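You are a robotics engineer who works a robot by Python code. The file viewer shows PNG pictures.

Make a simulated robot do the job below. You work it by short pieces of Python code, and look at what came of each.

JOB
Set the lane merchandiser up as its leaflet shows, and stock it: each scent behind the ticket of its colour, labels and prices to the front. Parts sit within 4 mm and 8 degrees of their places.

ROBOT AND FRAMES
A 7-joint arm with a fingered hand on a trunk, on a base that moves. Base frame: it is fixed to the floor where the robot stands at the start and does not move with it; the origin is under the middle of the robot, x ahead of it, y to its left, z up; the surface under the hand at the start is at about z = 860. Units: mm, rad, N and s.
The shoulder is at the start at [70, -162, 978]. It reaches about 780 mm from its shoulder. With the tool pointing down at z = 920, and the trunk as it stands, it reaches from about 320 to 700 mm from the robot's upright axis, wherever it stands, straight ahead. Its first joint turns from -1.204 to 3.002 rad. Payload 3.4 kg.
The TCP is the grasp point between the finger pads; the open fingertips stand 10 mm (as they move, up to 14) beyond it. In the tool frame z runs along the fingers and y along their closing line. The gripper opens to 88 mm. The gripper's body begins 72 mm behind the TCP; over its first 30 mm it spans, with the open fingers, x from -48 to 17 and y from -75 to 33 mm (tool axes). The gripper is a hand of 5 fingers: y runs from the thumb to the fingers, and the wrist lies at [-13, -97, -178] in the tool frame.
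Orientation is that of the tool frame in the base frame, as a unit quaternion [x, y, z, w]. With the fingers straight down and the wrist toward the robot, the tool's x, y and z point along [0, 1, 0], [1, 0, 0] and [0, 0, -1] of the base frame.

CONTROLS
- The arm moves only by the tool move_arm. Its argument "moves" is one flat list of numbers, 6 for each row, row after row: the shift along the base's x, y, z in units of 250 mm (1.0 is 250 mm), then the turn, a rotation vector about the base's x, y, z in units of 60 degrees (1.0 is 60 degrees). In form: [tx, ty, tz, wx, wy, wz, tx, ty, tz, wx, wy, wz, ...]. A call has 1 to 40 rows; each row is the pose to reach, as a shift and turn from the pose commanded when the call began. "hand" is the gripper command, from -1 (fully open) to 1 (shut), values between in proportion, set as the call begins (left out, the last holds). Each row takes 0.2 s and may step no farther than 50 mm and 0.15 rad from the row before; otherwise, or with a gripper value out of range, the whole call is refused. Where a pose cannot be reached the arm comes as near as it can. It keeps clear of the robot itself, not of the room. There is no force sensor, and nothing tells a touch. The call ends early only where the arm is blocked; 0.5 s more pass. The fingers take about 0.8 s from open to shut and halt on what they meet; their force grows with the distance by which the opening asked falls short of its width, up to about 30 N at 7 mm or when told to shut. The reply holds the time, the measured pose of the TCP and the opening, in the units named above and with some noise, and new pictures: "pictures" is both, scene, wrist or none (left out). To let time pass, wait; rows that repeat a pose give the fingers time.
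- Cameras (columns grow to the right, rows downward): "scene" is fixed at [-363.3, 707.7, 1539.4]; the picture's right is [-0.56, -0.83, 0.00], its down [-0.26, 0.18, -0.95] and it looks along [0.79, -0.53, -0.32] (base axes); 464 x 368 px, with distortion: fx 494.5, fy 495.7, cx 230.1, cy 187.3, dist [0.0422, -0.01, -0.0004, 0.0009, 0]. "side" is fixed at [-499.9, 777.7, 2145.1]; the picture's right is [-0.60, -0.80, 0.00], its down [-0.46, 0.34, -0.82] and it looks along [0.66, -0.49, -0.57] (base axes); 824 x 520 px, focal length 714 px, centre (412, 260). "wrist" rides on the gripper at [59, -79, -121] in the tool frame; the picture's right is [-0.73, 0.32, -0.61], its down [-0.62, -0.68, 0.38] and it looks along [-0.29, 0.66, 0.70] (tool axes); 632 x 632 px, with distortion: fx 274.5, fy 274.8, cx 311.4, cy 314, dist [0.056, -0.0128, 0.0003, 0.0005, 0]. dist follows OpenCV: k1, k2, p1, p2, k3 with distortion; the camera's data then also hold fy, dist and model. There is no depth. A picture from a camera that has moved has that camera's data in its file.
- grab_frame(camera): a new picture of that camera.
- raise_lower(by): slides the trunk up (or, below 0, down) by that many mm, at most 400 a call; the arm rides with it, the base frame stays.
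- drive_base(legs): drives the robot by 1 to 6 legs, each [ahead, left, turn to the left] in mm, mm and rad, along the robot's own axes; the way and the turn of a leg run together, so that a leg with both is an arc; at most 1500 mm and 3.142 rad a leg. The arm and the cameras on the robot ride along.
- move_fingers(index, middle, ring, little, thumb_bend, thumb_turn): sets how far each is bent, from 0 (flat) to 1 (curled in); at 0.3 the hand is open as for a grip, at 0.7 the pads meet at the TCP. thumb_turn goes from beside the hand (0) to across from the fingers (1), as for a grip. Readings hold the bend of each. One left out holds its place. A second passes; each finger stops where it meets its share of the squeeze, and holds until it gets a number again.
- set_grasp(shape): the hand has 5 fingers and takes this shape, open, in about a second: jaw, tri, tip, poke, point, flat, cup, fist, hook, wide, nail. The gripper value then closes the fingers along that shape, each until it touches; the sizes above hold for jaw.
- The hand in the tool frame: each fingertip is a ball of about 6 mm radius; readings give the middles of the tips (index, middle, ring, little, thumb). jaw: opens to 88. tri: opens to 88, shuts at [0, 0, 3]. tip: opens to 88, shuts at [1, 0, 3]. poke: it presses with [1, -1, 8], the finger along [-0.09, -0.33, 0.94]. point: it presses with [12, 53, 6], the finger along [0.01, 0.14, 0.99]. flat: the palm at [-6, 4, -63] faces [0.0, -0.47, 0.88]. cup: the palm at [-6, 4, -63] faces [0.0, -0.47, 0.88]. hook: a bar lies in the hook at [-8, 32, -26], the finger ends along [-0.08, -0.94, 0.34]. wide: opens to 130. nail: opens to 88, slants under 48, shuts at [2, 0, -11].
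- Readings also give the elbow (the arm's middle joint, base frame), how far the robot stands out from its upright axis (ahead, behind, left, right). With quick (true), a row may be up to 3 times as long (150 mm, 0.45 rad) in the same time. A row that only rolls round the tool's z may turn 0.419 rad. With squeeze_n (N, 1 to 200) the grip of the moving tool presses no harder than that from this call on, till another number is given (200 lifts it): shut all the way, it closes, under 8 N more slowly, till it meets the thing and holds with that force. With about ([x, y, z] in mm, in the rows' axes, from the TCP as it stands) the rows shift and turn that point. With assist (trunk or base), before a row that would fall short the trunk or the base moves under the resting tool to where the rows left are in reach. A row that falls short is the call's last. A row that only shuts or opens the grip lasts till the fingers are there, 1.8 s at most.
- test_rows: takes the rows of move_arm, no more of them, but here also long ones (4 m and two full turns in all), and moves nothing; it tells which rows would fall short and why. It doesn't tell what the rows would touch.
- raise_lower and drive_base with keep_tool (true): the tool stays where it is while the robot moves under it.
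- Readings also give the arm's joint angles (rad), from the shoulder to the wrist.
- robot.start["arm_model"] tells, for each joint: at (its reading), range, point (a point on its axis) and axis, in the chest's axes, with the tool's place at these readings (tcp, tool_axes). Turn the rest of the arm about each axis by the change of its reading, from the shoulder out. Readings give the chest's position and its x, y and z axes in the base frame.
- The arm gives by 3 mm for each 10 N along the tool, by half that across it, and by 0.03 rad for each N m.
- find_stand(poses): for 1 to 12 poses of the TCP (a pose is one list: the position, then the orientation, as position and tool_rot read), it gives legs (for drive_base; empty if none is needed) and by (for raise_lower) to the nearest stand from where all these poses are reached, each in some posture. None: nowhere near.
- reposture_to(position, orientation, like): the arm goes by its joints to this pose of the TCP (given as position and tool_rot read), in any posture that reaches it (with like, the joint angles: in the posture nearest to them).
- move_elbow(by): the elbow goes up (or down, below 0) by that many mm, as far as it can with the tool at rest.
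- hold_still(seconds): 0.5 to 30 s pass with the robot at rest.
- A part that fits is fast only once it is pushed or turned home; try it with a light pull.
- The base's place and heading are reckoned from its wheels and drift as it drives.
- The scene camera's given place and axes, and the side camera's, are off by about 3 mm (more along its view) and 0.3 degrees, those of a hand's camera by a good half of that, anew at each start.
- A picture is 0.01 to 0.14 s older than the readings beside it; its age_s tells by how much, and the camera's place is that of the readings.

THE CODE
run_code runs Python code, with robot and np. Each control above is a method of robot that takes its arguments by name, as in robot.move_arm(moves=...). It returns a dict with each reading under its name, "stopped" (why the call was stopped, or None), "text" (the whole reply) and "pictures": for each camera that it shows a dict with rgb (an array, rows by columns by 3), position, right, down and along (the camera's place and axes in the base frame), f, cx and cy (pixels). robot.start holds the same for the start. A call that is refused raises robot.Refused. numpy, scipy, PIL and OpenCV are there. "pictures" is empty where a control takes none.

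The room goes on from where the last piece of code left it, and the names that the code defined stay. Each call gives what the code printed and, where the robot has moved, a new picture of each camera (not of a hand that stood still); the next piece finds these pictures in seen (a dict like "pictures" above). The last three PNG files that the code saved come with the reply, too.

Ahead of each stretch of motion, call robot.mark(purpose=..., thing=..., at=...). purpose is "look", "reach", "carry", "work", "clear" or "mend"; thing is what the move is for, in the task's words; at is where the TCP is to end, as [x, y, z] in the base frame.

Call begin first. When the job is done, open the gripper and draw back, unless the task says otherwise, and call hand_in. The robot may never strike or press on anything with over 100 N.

Request:
begin()

```text
The code runs in /workdir/runs/start0.
time_s: 0.0
position: [525.3, -158.8, 1204.2]
tool_rot: [0.707, 0.707, 0.001, 0.0]
grip_width: 87.7
shape: jaw
bend: [0.3, 0.3, 0.3, 0.3, 0.3, 0.97]
fingertips: [[4.6, 49.6, 1.5], [-9.2, 50.1, 2.6], [-23.2, 49.7, -0.2], [-35.6, 47.9, -16.3], [-0.2, -49.9, 1.1]]
joint angles: [2.73, 0.286, -2.452, 0.892, 2.407, -1.41, 0.307]
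elbow: [209.7, -232.7, 1246.4]
trunk travel left (down, up): [-464.0, 476.0]
robot x, y, heading: [3.2, -4.7, -0.002]
stands out: [588.0, 261.0, 261.0, 306.0]
chest position: [-0.7, -1.4, 978.0]
chest axes: [[1.0, 0.0, -0.0006], [0.0, 1.0, 0.0013], [0.0006, -0.0013, 1.0]]
at 0 s; pictures: scene, wrist, side
```

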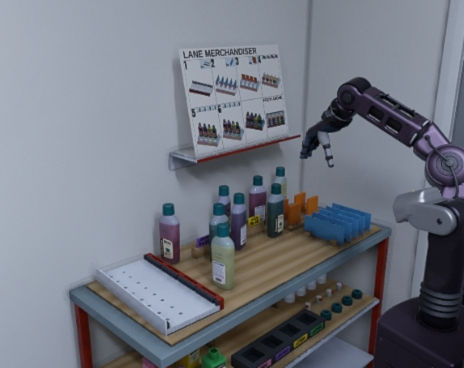

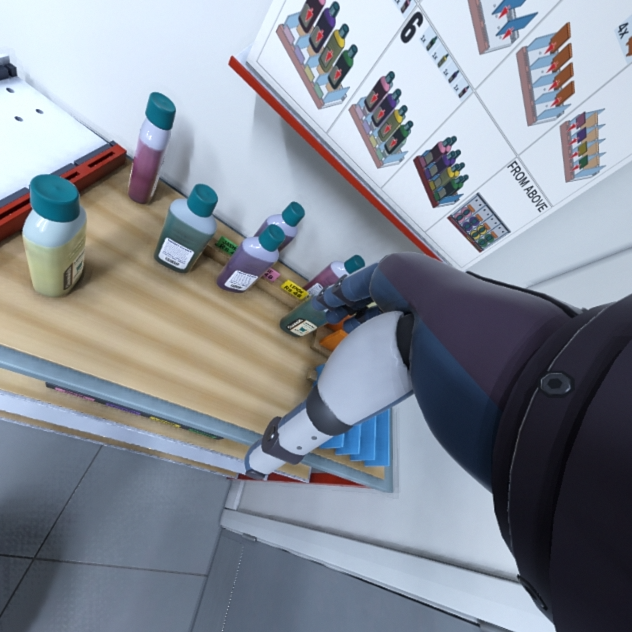

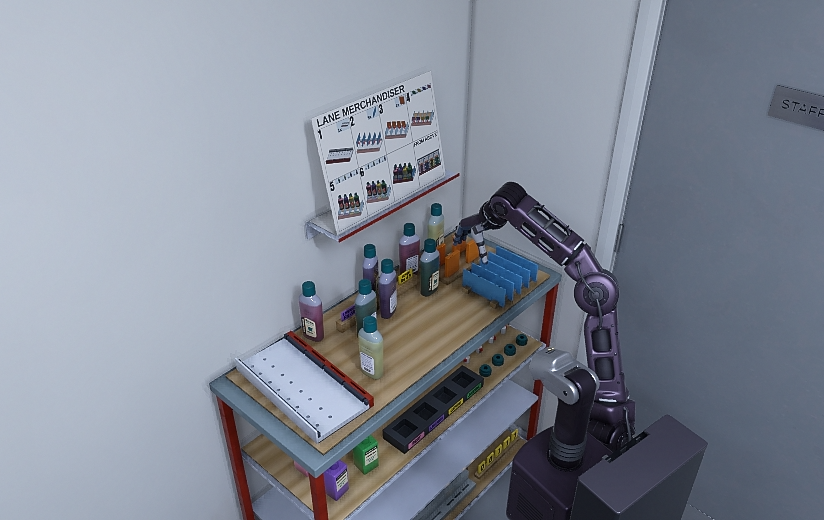

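```python
import cv2, numpy as np, os, json
from PIL import Image
print(robot.start.keys())
for k,v in robot.start['pictures'].items():
    print(k, {kk:(vv if kk!='rgb' else vv.shape) for kk,vv in v.items()})
print(robot.start['arm_model'])
print(os.getcwd(), os.listdir('.'))
def crop(img, x0,y0,x1,y1, s, name):
    c = img[y0:y1, x0:x1]
    c = cv2.resize(c, None, fx=s, fy=s, interpolation=cv2.INTER_CUBIC)
    Image.fromarray(c).save(name)
P0 = robot.start['pictures']
crop(P0['side']['rgb'], 300,60,470,250, 6, 'a.png')
crop(P0['side']['rgb'], 200,190,570,480, 4, 'b.png')
crop(P0['wrist']['rgb'], 230,0,632,280, 3.5, 'c.png')
```

```text
dict_keys(['stopped', 'text', 'time_s', 'position', 'tool_rot', 'grip_width', 'shape', 'bend', 'fingertips', 'joint angles', 'elbow', 'trunk travel left (down, up)', 'robot x, y, heading', 'stands out', 'chest position', 'chest axes', 'pictures', 'arm_model'])
scene {'position': array([-363.3,  707.7, 1539.4]), 'right': array([-0.5593, -0.829 ,  0.    ]), 'down': array([-0.2634,  0.1777, -0.9482]), 'along': array([ 0.786 , -0.5303, -0.3177]), 'f': 494.5, 'cx': 230.1, 'cy': 187.3, 'fy': 495.7, 'dist': array([ 0.0422, -0.01  , -0.0004,  0.0009,  0.    ]), 'model': 'radial', 'age_s': 0.048, 'rgb': (368, 464, 3)}
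wrist {'position': array([ 446.4, -100.7, 1325.9]), 'right': array([ 0.3232, -0.726 ,  0.6071]), 'down': array([-0.68  , -0.6243, -0.3845]), 'along': array([ 0.6582, -0.2885, -0.6954]), 'f': 274.5, 'cx': 311.4, 'cy': 314.0, 'fy': 274.8, 'dist': array([ 0.056 , -0.0128,  0.0003,  0.0005,  0.    ]), 'model': 'radial', 'age_s': 0.031, 'rgb': (632, 632, 3)}
side {'position': array([-499.9,  777.7, 2145.1]), 'right': array([-0.5966, -0.8025,  0.    ]), 'down': array([-0.4591,  0.3413, -0.8202]), 'along': array([ 0.6582, -0.4893, -0.5721]), 'f': 714.3, 'cx': 412.0, 'cy': 260.0, 'age_s': 0.095, 'rgb': (520, 824, 3)}
{'at': [2.72935, 0.28554, -2.45149, 0.89256, 2.40716, -1.41005, 0.30753], 'range': [[-1.15192, 2.96706], [-0.40143, 2.56563], [-2.56563, 2.56563], [0.03491, 2.51327], [-2.86234, 2.86234], [-1.41372, 1.41372], [-3.00197, 3.00197]], 'point': [[69.4, -93.8, 0.2], [69.4, -160.4, 0.3], [105.0, -186.4, 81.8], [210.3, -229.6, 267.9], [275.6, -221.7, 326.7], [426.0, -168.5, 404.6], [459.2, -168.6, 360.7]], 'axis': [[0.0, -1.0, 0.0013], [0.9164, -0.0005, -0.4002], [0.384, -0.2805, 0.8797], [-0.4965, 0.7405, 0.4529], [0.8471, 0.2996, 0.4389], [0.2416, -0.9528, 0.184], [0.6027, -0.0012, -0.7979]], 'slides': [False, False, False, False, False, False, False], 'tcp': [523.1, -156.2, 226.9], 'tool_axes': [[0.0, 1.0, -0.0015], [1.0, 0.0, 0.0011], [0.0011, -0.0015, -1.0]]}
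/workdir/runs/start0 ['now.json', '.link', '.new', '.mark', '.shown', 'printed.txt', 'pics']
at 0 s; pictures: a.png, b.png, c.png
```

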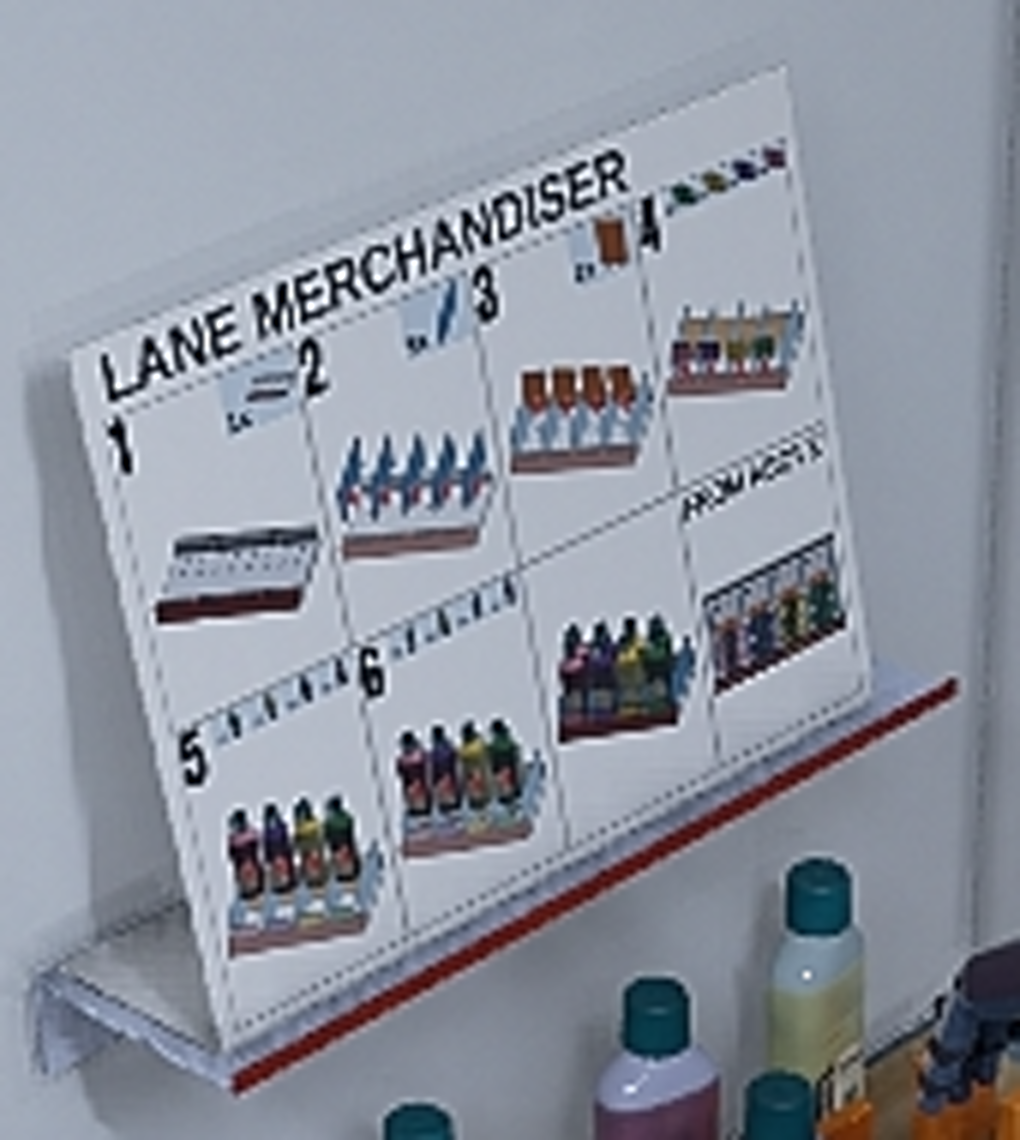

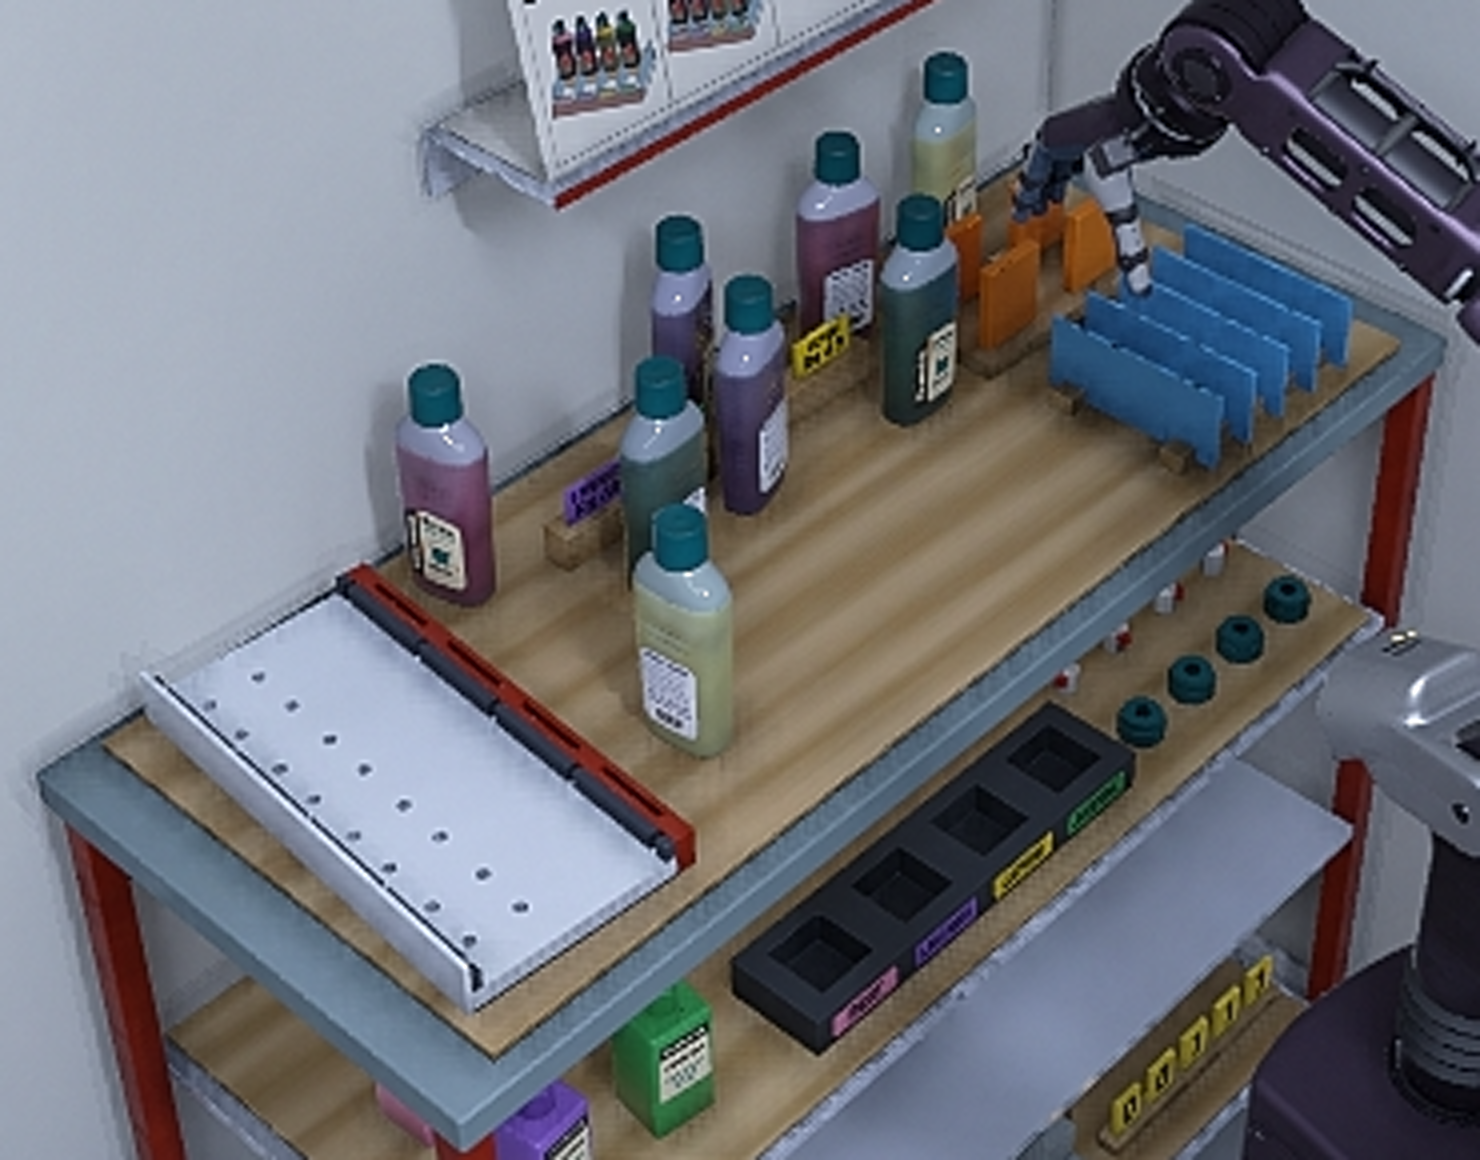

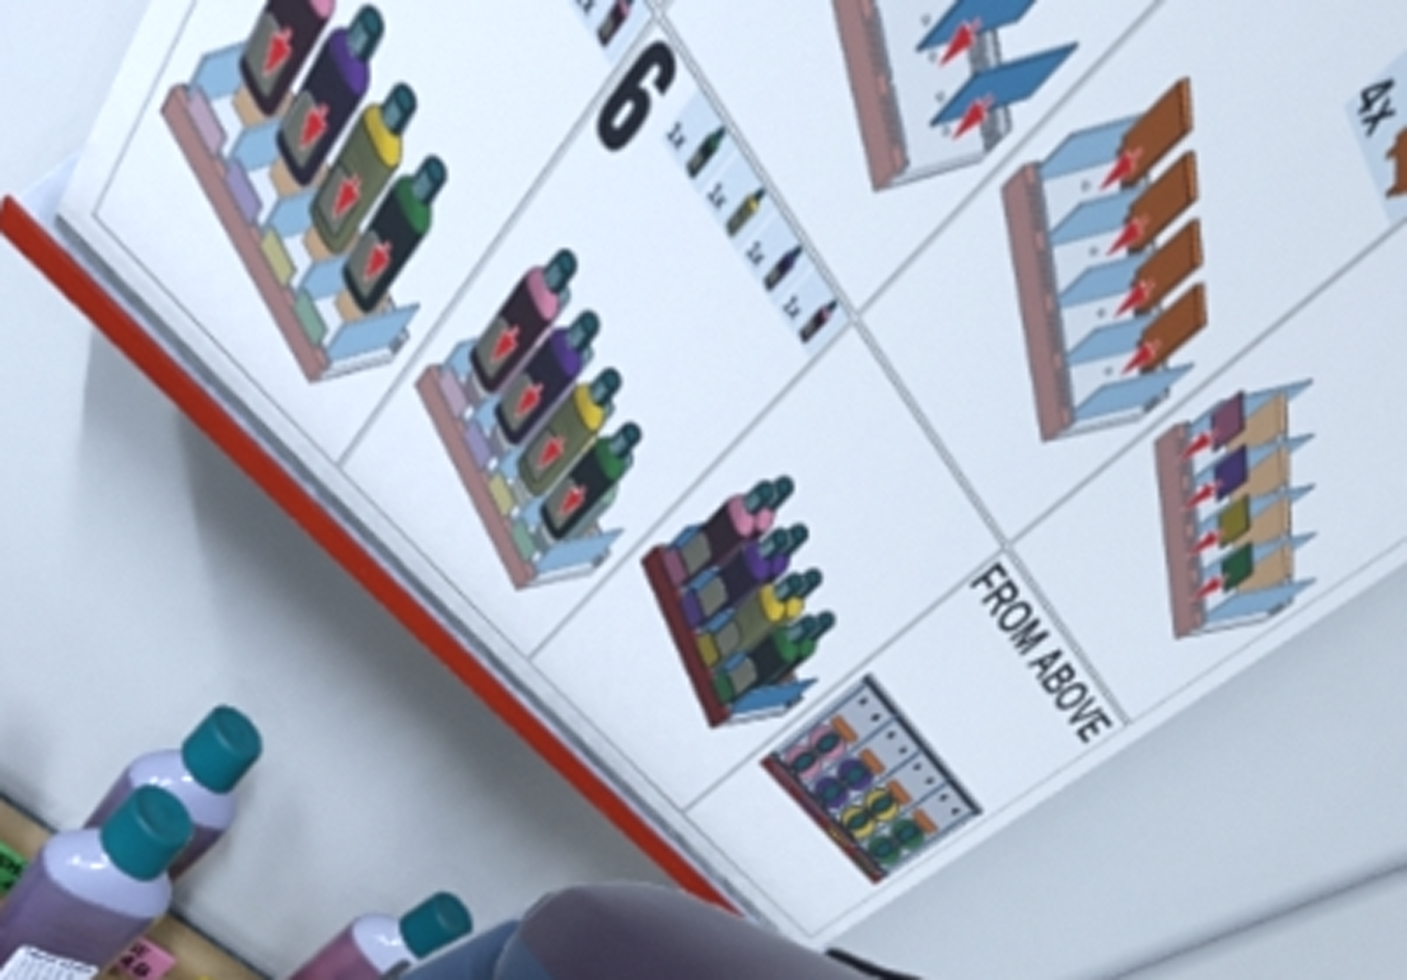

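```python
from scipy.spatial.transform import Rotation as Rot
def Kd(c):
    K=np.array([[c['f'],0,c['cx']],[0,c.get('fy',c['f']),c['cy']],[0,0,1.]])
    d=np.array(c.get('dist',np.zeros(5)),float)
    return K,d
def Rc(c):
    R=np.array([c['right'],c['down'],c['along']],float)
    u,s,vt=np.linalg.svd(R); return u@vt
def ray(c,uv):
    K,d=Kd(c)
    p=cv2.undistortPointsIter(np.array([[uv]],float),K,d,None,None,(cv2.TERM_CRITERIA_COUNT|cv2.TERM_CRITERIA_EPS,50,1e-9))[0,0]
    v=Rc(c).T@np.array([p[0],p[1],1.]); return np.array(c['position'],float), v/np.linalg.norm(v)
def onz(c,uv,z):
    o,v=ray(c,uv); return o+v*(z-o[2])/v[2]
def onplane(c,uv,p0,n):
    o,v=ray(c,uv); return o+v*np.dot(np.array(p0)-o,n)/np.dot(v,n)
def proj(c,P):
    P=np.array(P,float); sh=P.shape
    K,d=Kd(c); Q=(P.reshape(-1,3)-c['position'])@Rc(c).T
    x=Q[:,0]/Q[:,2]; y=Q[:,1]/Q[:,2]; r2=x*x+y*y
    rad=1+d[0]*r2+d[1]*r2*r2+d[4]*r2**3
    xd=x*rad+2*d[2]*x*y+d[3]*(r2+2*x*x); yd=y*rad+d[2]*(r2+2*y*y)+2*d[3]*x*y
    out=np.stack([K[0,0]*xd+K[0,2],K[1,1]*yd+K[1,2]],1)
    out[(Q[:,2]<=0)|(r2>3.6)]=-1e4
    return out.reshape(sh[:-1]+(2,))
def tri(obs):
    A=np.zeros((3,3)); b=np.zeros(3)
    for c,uv in obs:
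        o,v=ray(c,uv); M=np.eye(3)-np.outer(v,v); A+=M; b+=M@o
    p=np.linalg.solve(A,b)
    return p.round(1), [np.round(proj(c,p)-uv,1).tolist() for c,uv in obs]
def rect(c,o,ex,ey,w,h,s=1.0,interp=cv2.INTER_CUBIC):
    # image whose pixel (i,j) is o+ex*j/s+ey*i/s
    jj,ii=np.meshgrid(np.arange(int(w*s))/s,np.arange(int(h*s))/s)
    P=np.array(o,float)+jj[...,None]*np.array(ex,float)+ii[...,None]*np.array(ey,float)
    uv=proj(c,P).astype(np.float32)
    return cv2.remap(c['rgb'],uv[...,0],uv[...,1],interp)
def topview(c,z,x0,x1,y0,y1,s,name=None,grid=50):
    # up = +x, left=+y
    im=rect(c,[x1,y1,z],[0,-1,0],[-1,0,0],y1-y0,x1-x0,s).copy()
    if grid:
        for x in np.arange(np.ceil(x0/grid)*grid,x1,grid):
            r=int((x1-x)*s); cv2.line(im,(0,r),(12,r),(255,0,0),1); cv2.putText(im,str(int(x)),(14,r+4),0,0.4,(255,0,0),1)
            for y in np.arange(np.ceil(y0/grid)*grid,y1,grid):
                cv2.drawMarker(im,(int((y1-y)*s),r),(255,0,0),cv2.MARKER_CROSS,5,1)
        for y in np.arange(np.ceil(y0/grid)*grid,y1,grid):
            cc=int((y1-y)*s); cv2.line(im,(cc,0),(cc,12),(255,0,0),1); cv2.putText(im,str(int(y)),(cc-12,24),0,0.4,(255,0,0),1)
    if name: Image.fromarray(im).save(name)
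    return im
def cropg(img,x0,y0,x1,y1,s,name,step=10):
    c=cv2.resize(img[y0:y1,x0:x1],None,fx=s,fy=s,interpolation=cv2.INTER_CUBIC).copy()
    for x in range(int(np.ceil(x0/step)*step),x1,step):
        X=int((x-x0+0.5)*s); cv2.line(c,(X,0),(X,8),(255,0,0),1); cv2.putText(c,str(x),(X-12,20),0,0.38,(255,0,0),1)
    for y in range(int(np.ceil(y0/step)*step),y1,step):
        Y=int((y-y0+0.5)*s); cv2.line(c,(0,Y),(8,Y),(255,0,0),1); cv2.putText(c,str(y),(10,Y+4),0,0.38,(255,0,0),1)
    if name: Image.fromarray(c).save(name)
    return c
def avg_frames(cam,n=6):
    fr=[robot.grab_frame(camera=cam)['pictures'][cam] for i in range(n)]
    c=dict(fr[0]); c['rgb']=np.mean([f['rgb'].astype(float) for f in fr],0).round().astype(np.uint8)
    for k in ['position','right','down','along']: c[k]=np.mean([f[k] for f in fr],0)
    return c
S0=avg_frames('side'); C0=avg_frames('scene'); W0=avg_frames('wrist')
topview(S0,860,250,850,-600,600,1.3,'a.png')
topview(W0,860,250,850,-600,600,1.3,'b.png')
cropg(C0['rgb'],60,150,400,368,4.5,'c.png',20)
```

```text
at 0 s; pictures: a.png, b.png, c.png
```

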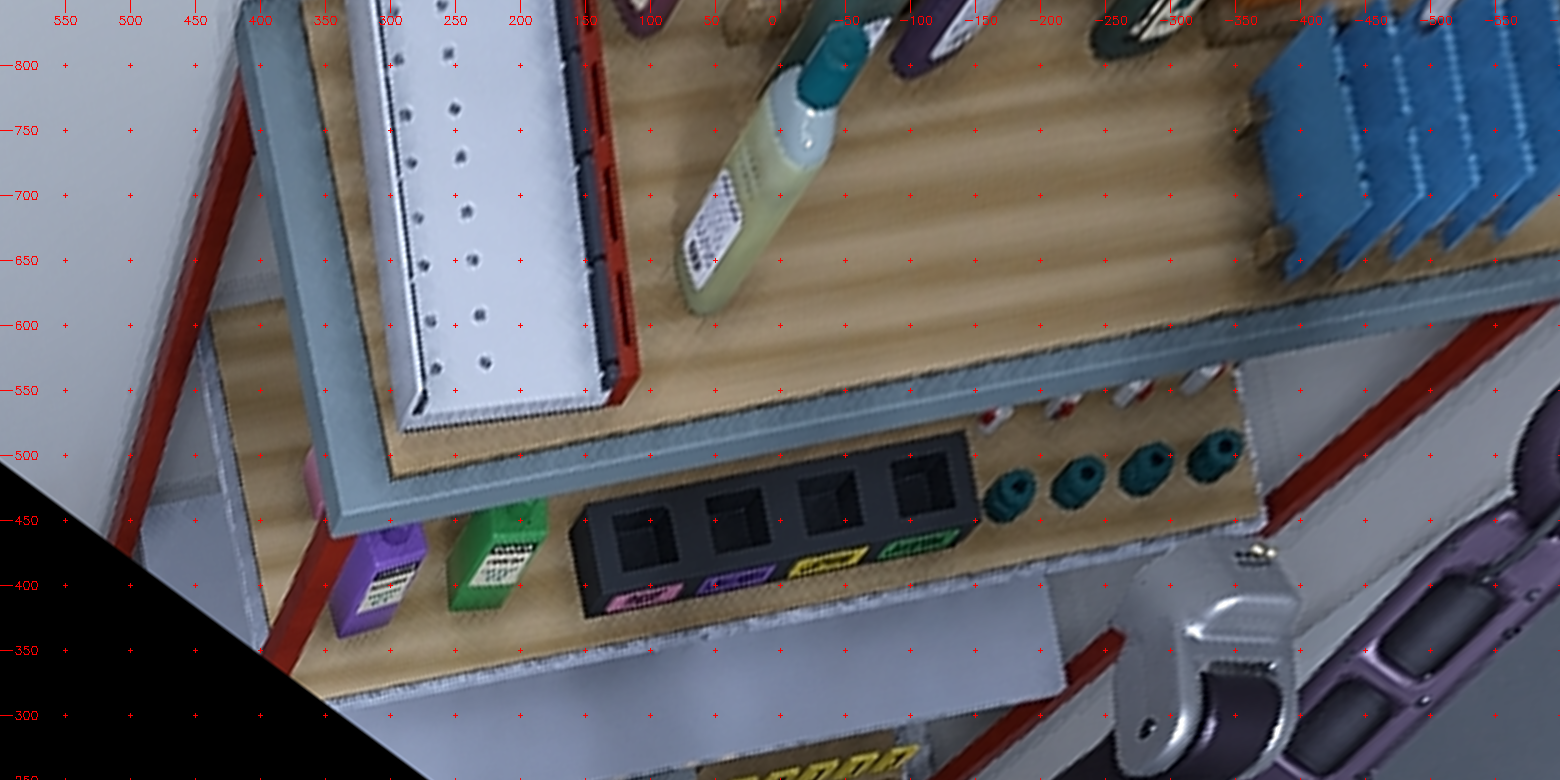

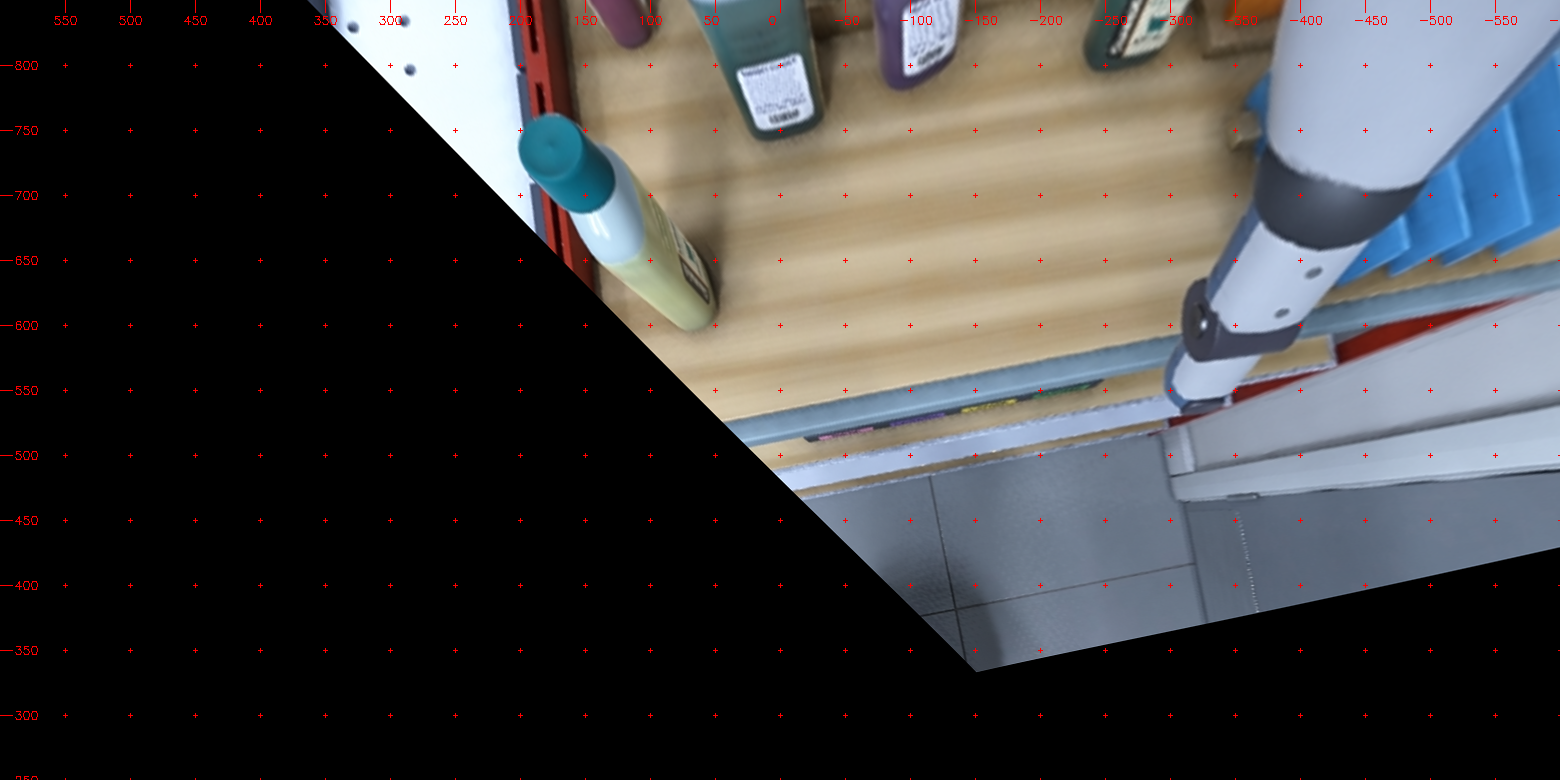

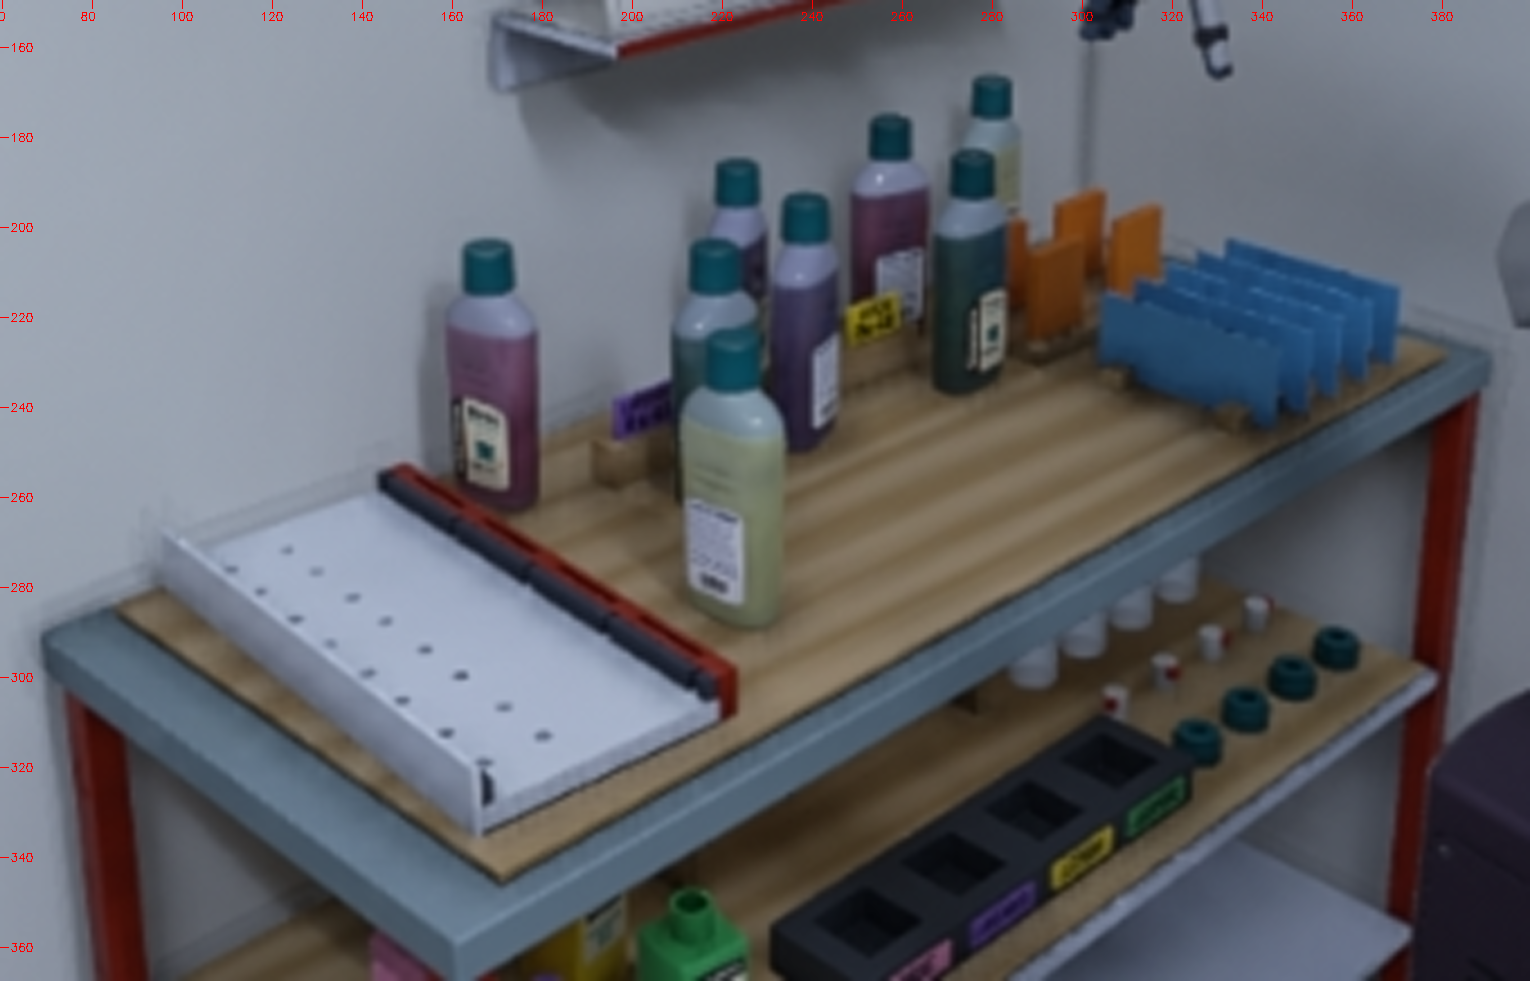

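```python
cropg(S0['rgb'],200,300,400,480,7,'a.png',10)
cropg(S0['rgb'],380,190,570,330,7,'b.png',10)
cropg(W0['rgb'],0,40,400,360,3.6,'c.png',20)
```

```text
at 0 s; pictures: a.png, b.png, c.png
```

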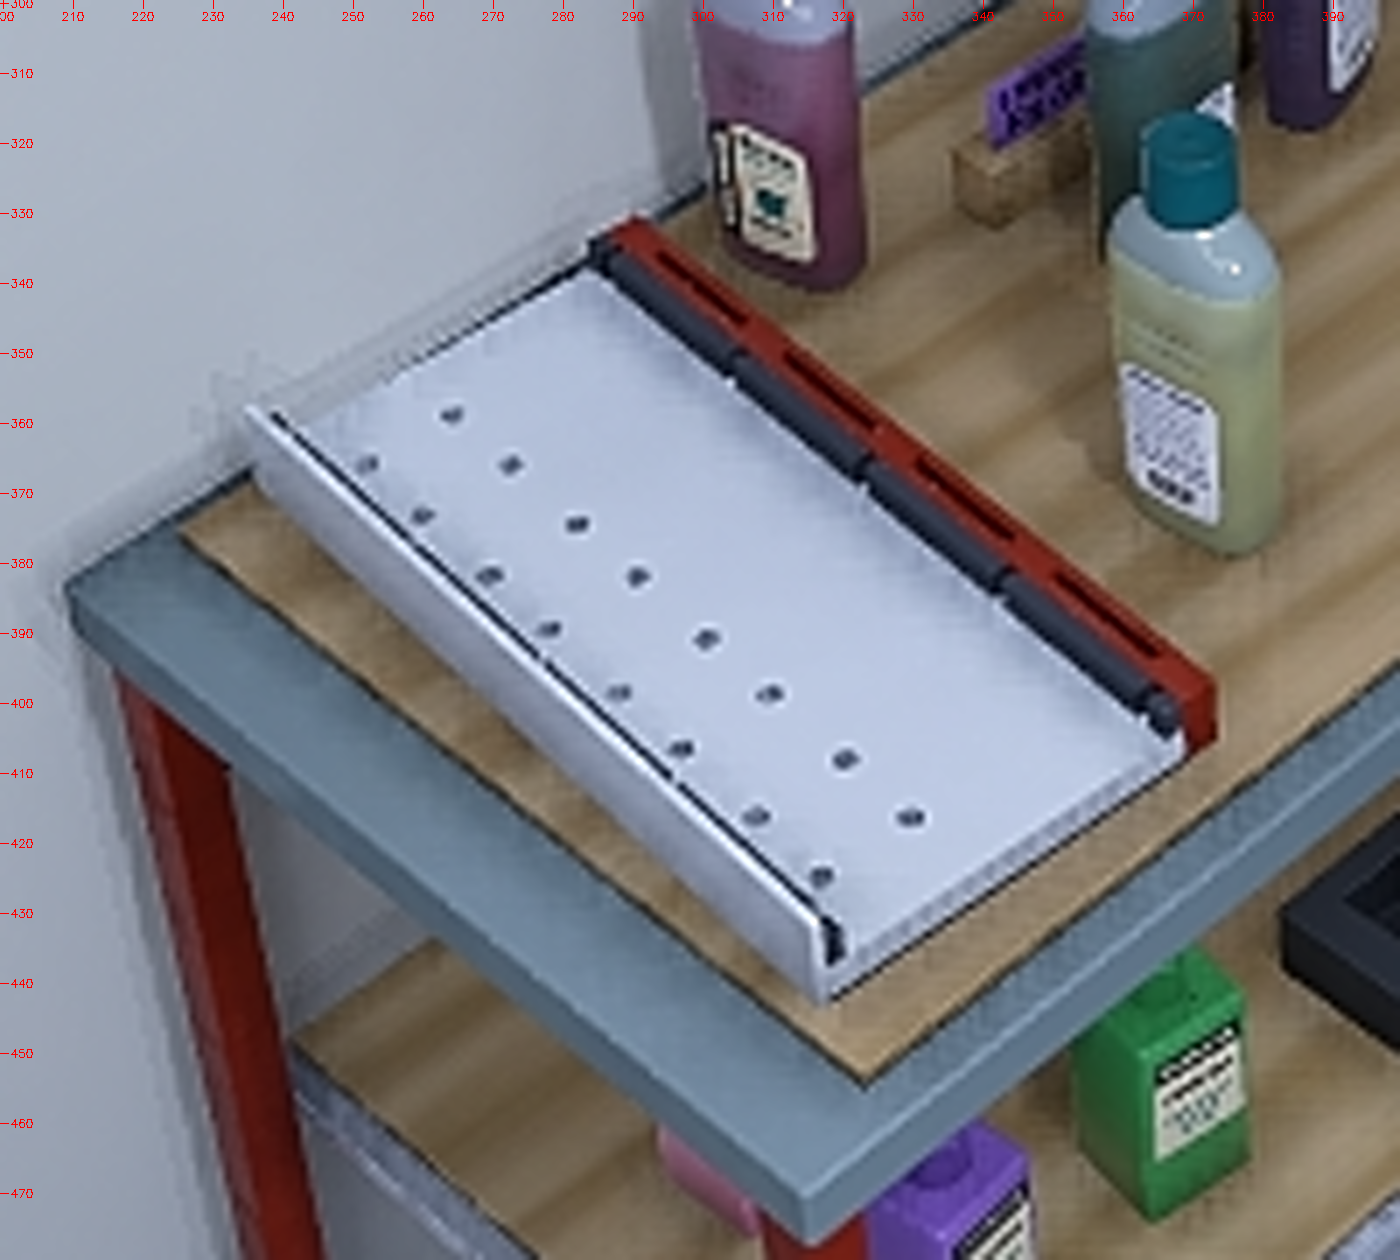

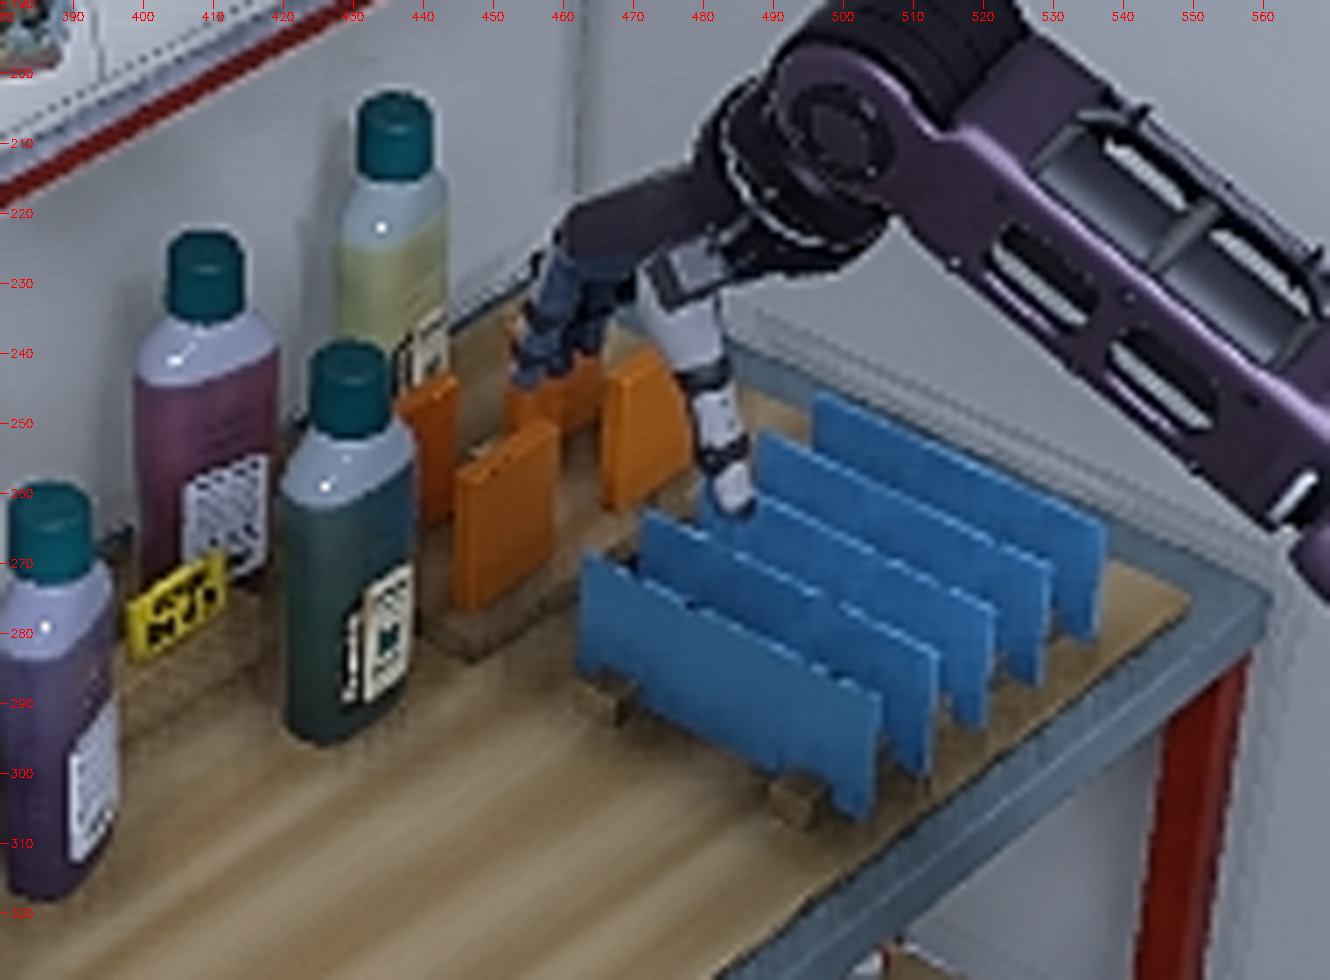

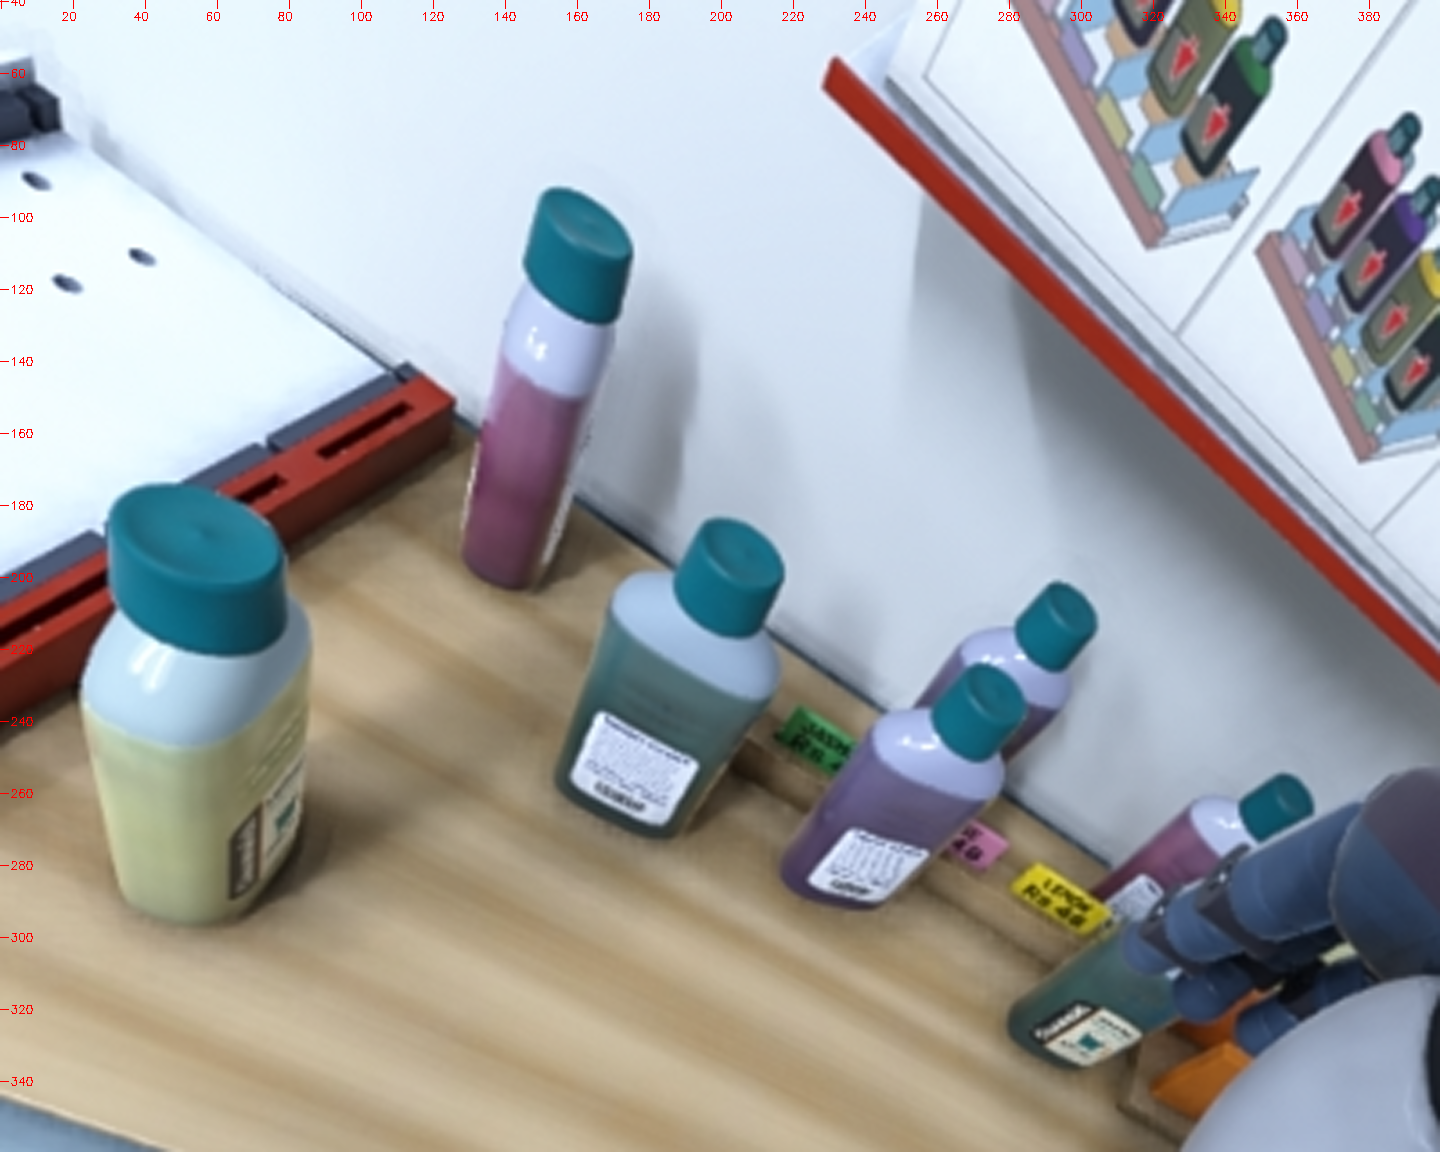

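```python
def cp(x0,y0,s):
    return lambda X,Y: (x0+X/s-0.5, y0+Y/s-0.5)
sa=cp(200,300,7); sb=cp(380,190,7); wc=cp(0,40,3.6); cc=cp(60,150,4.5); sB=cp(200,190,4)
print('cap pink1', tri([(S0,sB(435,377)),(C0,cc(489,248)),(W0,wc(588,227))]))
print('cap yel1', tri([(S0,sa(1190,140)),(C0,cc(735,338)),(W0,wc(197,535))]))
print('cap green1', tri([(S0,sB(659,370)),(C0,cc(714,248)),(W0,wc(735,556))]))
print('cap purp1', tri([(S0,sb(49,500)),(C0,cc(805,200)),(W0,wc(990,697))]))
print('cap purp2', tri([(S0,sB(679,228)),(C0,cc(738,166)),(W0,wc(1064,612))]))
print('cap pink2', tri([(S0,sb(205,250)),(C0,cc(889,122)),(W0,wc(1287,797))]))
print('cap green2', tri([(S0,sb(350,361)),(C0,cc(972,157))]))
print('cap yel2', tri([(S0,sb(396,110)),(C0,cc(992,82))]))
print('hole', tri([(S0,sa(452,414)),(C0,cc(287,550)),(W0,wc(142,257))]))
print('hole', tri([(S0,sa(511,465)),(C0,cc(317,572)),(W0,wc(67,284))]))
print('hole', tri([(S0,sa(368,463)),(C0,cc(231,569)),(W0,wc(36,181))]))
print('hole', tri([(S0,sa(911,818)),(C0,cc(543,736))]))
print('hole', tri([(S0,sa(822,876)),(C0,cc(485,762))]))
print('mat corner', tri([(S0,sa(864,1084)),(C0,cc(503,880))]))
print('mat corner', tri([(S0,sa(178,532)),(C0,cc(117,607))]))
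print('mat corner', tri([(S0,sb(1190,600)),(C0,cc(1447,353))]))
print('rail corner', tri([(S0,sa(638,216)),(C0,cc(404,463)),(W0,wc(456,402))]))
print('div1 top', tri([(S0,sb(583,552)),(C0,cc(1102,292))]))
print('div1 top', tri([(S0,sb(878,695)),(C0,cc(1278,345))]))
print('div5 top', tri([(S0,sb(815,392)),(C0,cc(1229,240))]))
print('div5 top', tri([(S0,sb(1106,524)),(C0,cc(1399,287))]))
print('push top', tri([(S0,sb(461,464)),(C0,cc(1033,250))]))
print('push top', tri([(S0,sb(553,423)),(C0,cc(1082,235))]))
print('ledge', tri([(S0,sB(557,203)),(C0,cc(619,48)),(W0,wc(836,58))]))
```

```text
cap pink1 (array([ 834.8,  114.7, 1044.3]), [[0.8, 1.1], [-0.5, -0.3], [1.2, -0.9]])
cap yel1 (array([ 622.5,   67.3, 1045.1]), [[1.1, 0.6], [-0.7, -0.2], [0.9, -1.2]])
cap green1 (array([ 754.8,   -4.3, 1044.2]), [[0.8, 1.3], [-0.3, -0.3], [1.5, -1.5]])
cap purp1 (array([ 797.9, -104.7, 1043.8]), [[0.8, 1.4], [-0.4, -0.1], [1.7, -1.6]])
cap purp2 (array([ 883.5, -106.3, 1043.8]), [[0.8, 1.3], [-0.5, -0.1], [1.6, -1.2]])
cap pink2 (array([ 910.5, -260.3, 1042.4]), [[0.3, 1.1], [-0.3, -0.1], [1.5, -0.6]])
cap green2 (array([ 816.2, -263.6, 1039.8]), [[0.5, 0.0], [-0.4, -0.0]])
cap yel2 (array([ 964.2, -403.9, 1037.1]), [[0.5, 0.0], [-0.4, -0.0]])
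hole (array([816. , 269.6, 885.2]), [[1.1, 0.9], [-0.6, -0.2], [0.9, -1.1]])
hole (array([779.7, 265.1, 885.2]), [[0.9, 0.7], [-0.5, -0.2], [0.8, -1.0]])
hole (array([810.9, 306.6, 885.7]), [[0.9, 0.8], [-0.4, -0.1], [0.9, -1.2]])
hole (array([552.8, 234.9, 881.3]), [[0.6, -0.1], [-0.6, 0.0]])
hole (array([548. , 271.8, 881.7]), [[0.8, -0.1], [-0.8, 0.1]])
mat corner (array([479.5, 298. , 862.4]), [[0.8, -0.1], [-0.9, 0.1]])
mat corner (array([848.5, 367.1, 861. ]), [[1.0, -0.3], [-1.0, 0.2]])
mat corner (array([ 660.4, -610.1,  860.6]), [[0.8, 0.2], [-0.7, -0.2]])
rail corner (array([861.5, 167.9, 897.2]), [[0.5, 0.9], [-0.1, -0.1], [0.8, -1.1]])
div1 top (array([ 775.6, -357.9,  928.4]), [[0.6, 0.1], [-0.5, -0.1]])
div1 top (array([ 625.5, -385.3,  932.3]), [[0.4, 0.1], [-0.4, -0.1]])
div5 top (array([ 808.7, -520.1,  926. ]), [[1.0, 0.2], [-0.9, -0.2]])
div5 top (array([ 658.9, -546.7,  929.2]), [[0.5, 0.1], [-0.5, -0.1]])
push top (array([ 836.6, -341.6,  946. ]), [[0.8, 0.1], [-0.7, -0.1]])
push top (array([ 834.4, -389.4,  948.9]), [[0.6, 0.1], [-0.5, -0.1]])
ledge (array([ 793.9,   40.1, 1173.3]), [[0.6, 0.1], [-0.6, -0.3], [-0.2, 0.8]])
at 0 s; pictures: none, as the robot has not moved
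```

```python
cropg(C0['rgb'],165,30,310,170,8,'a.png',10)
cropg(S0['rgb'],300,60,470,250,6,'b.png',10)
cropg(W0['rgb'],230,0,632,280,3.5,'c.png',20)
```

```text
at 0 s; pictures: a.png, b.png, c.png
```

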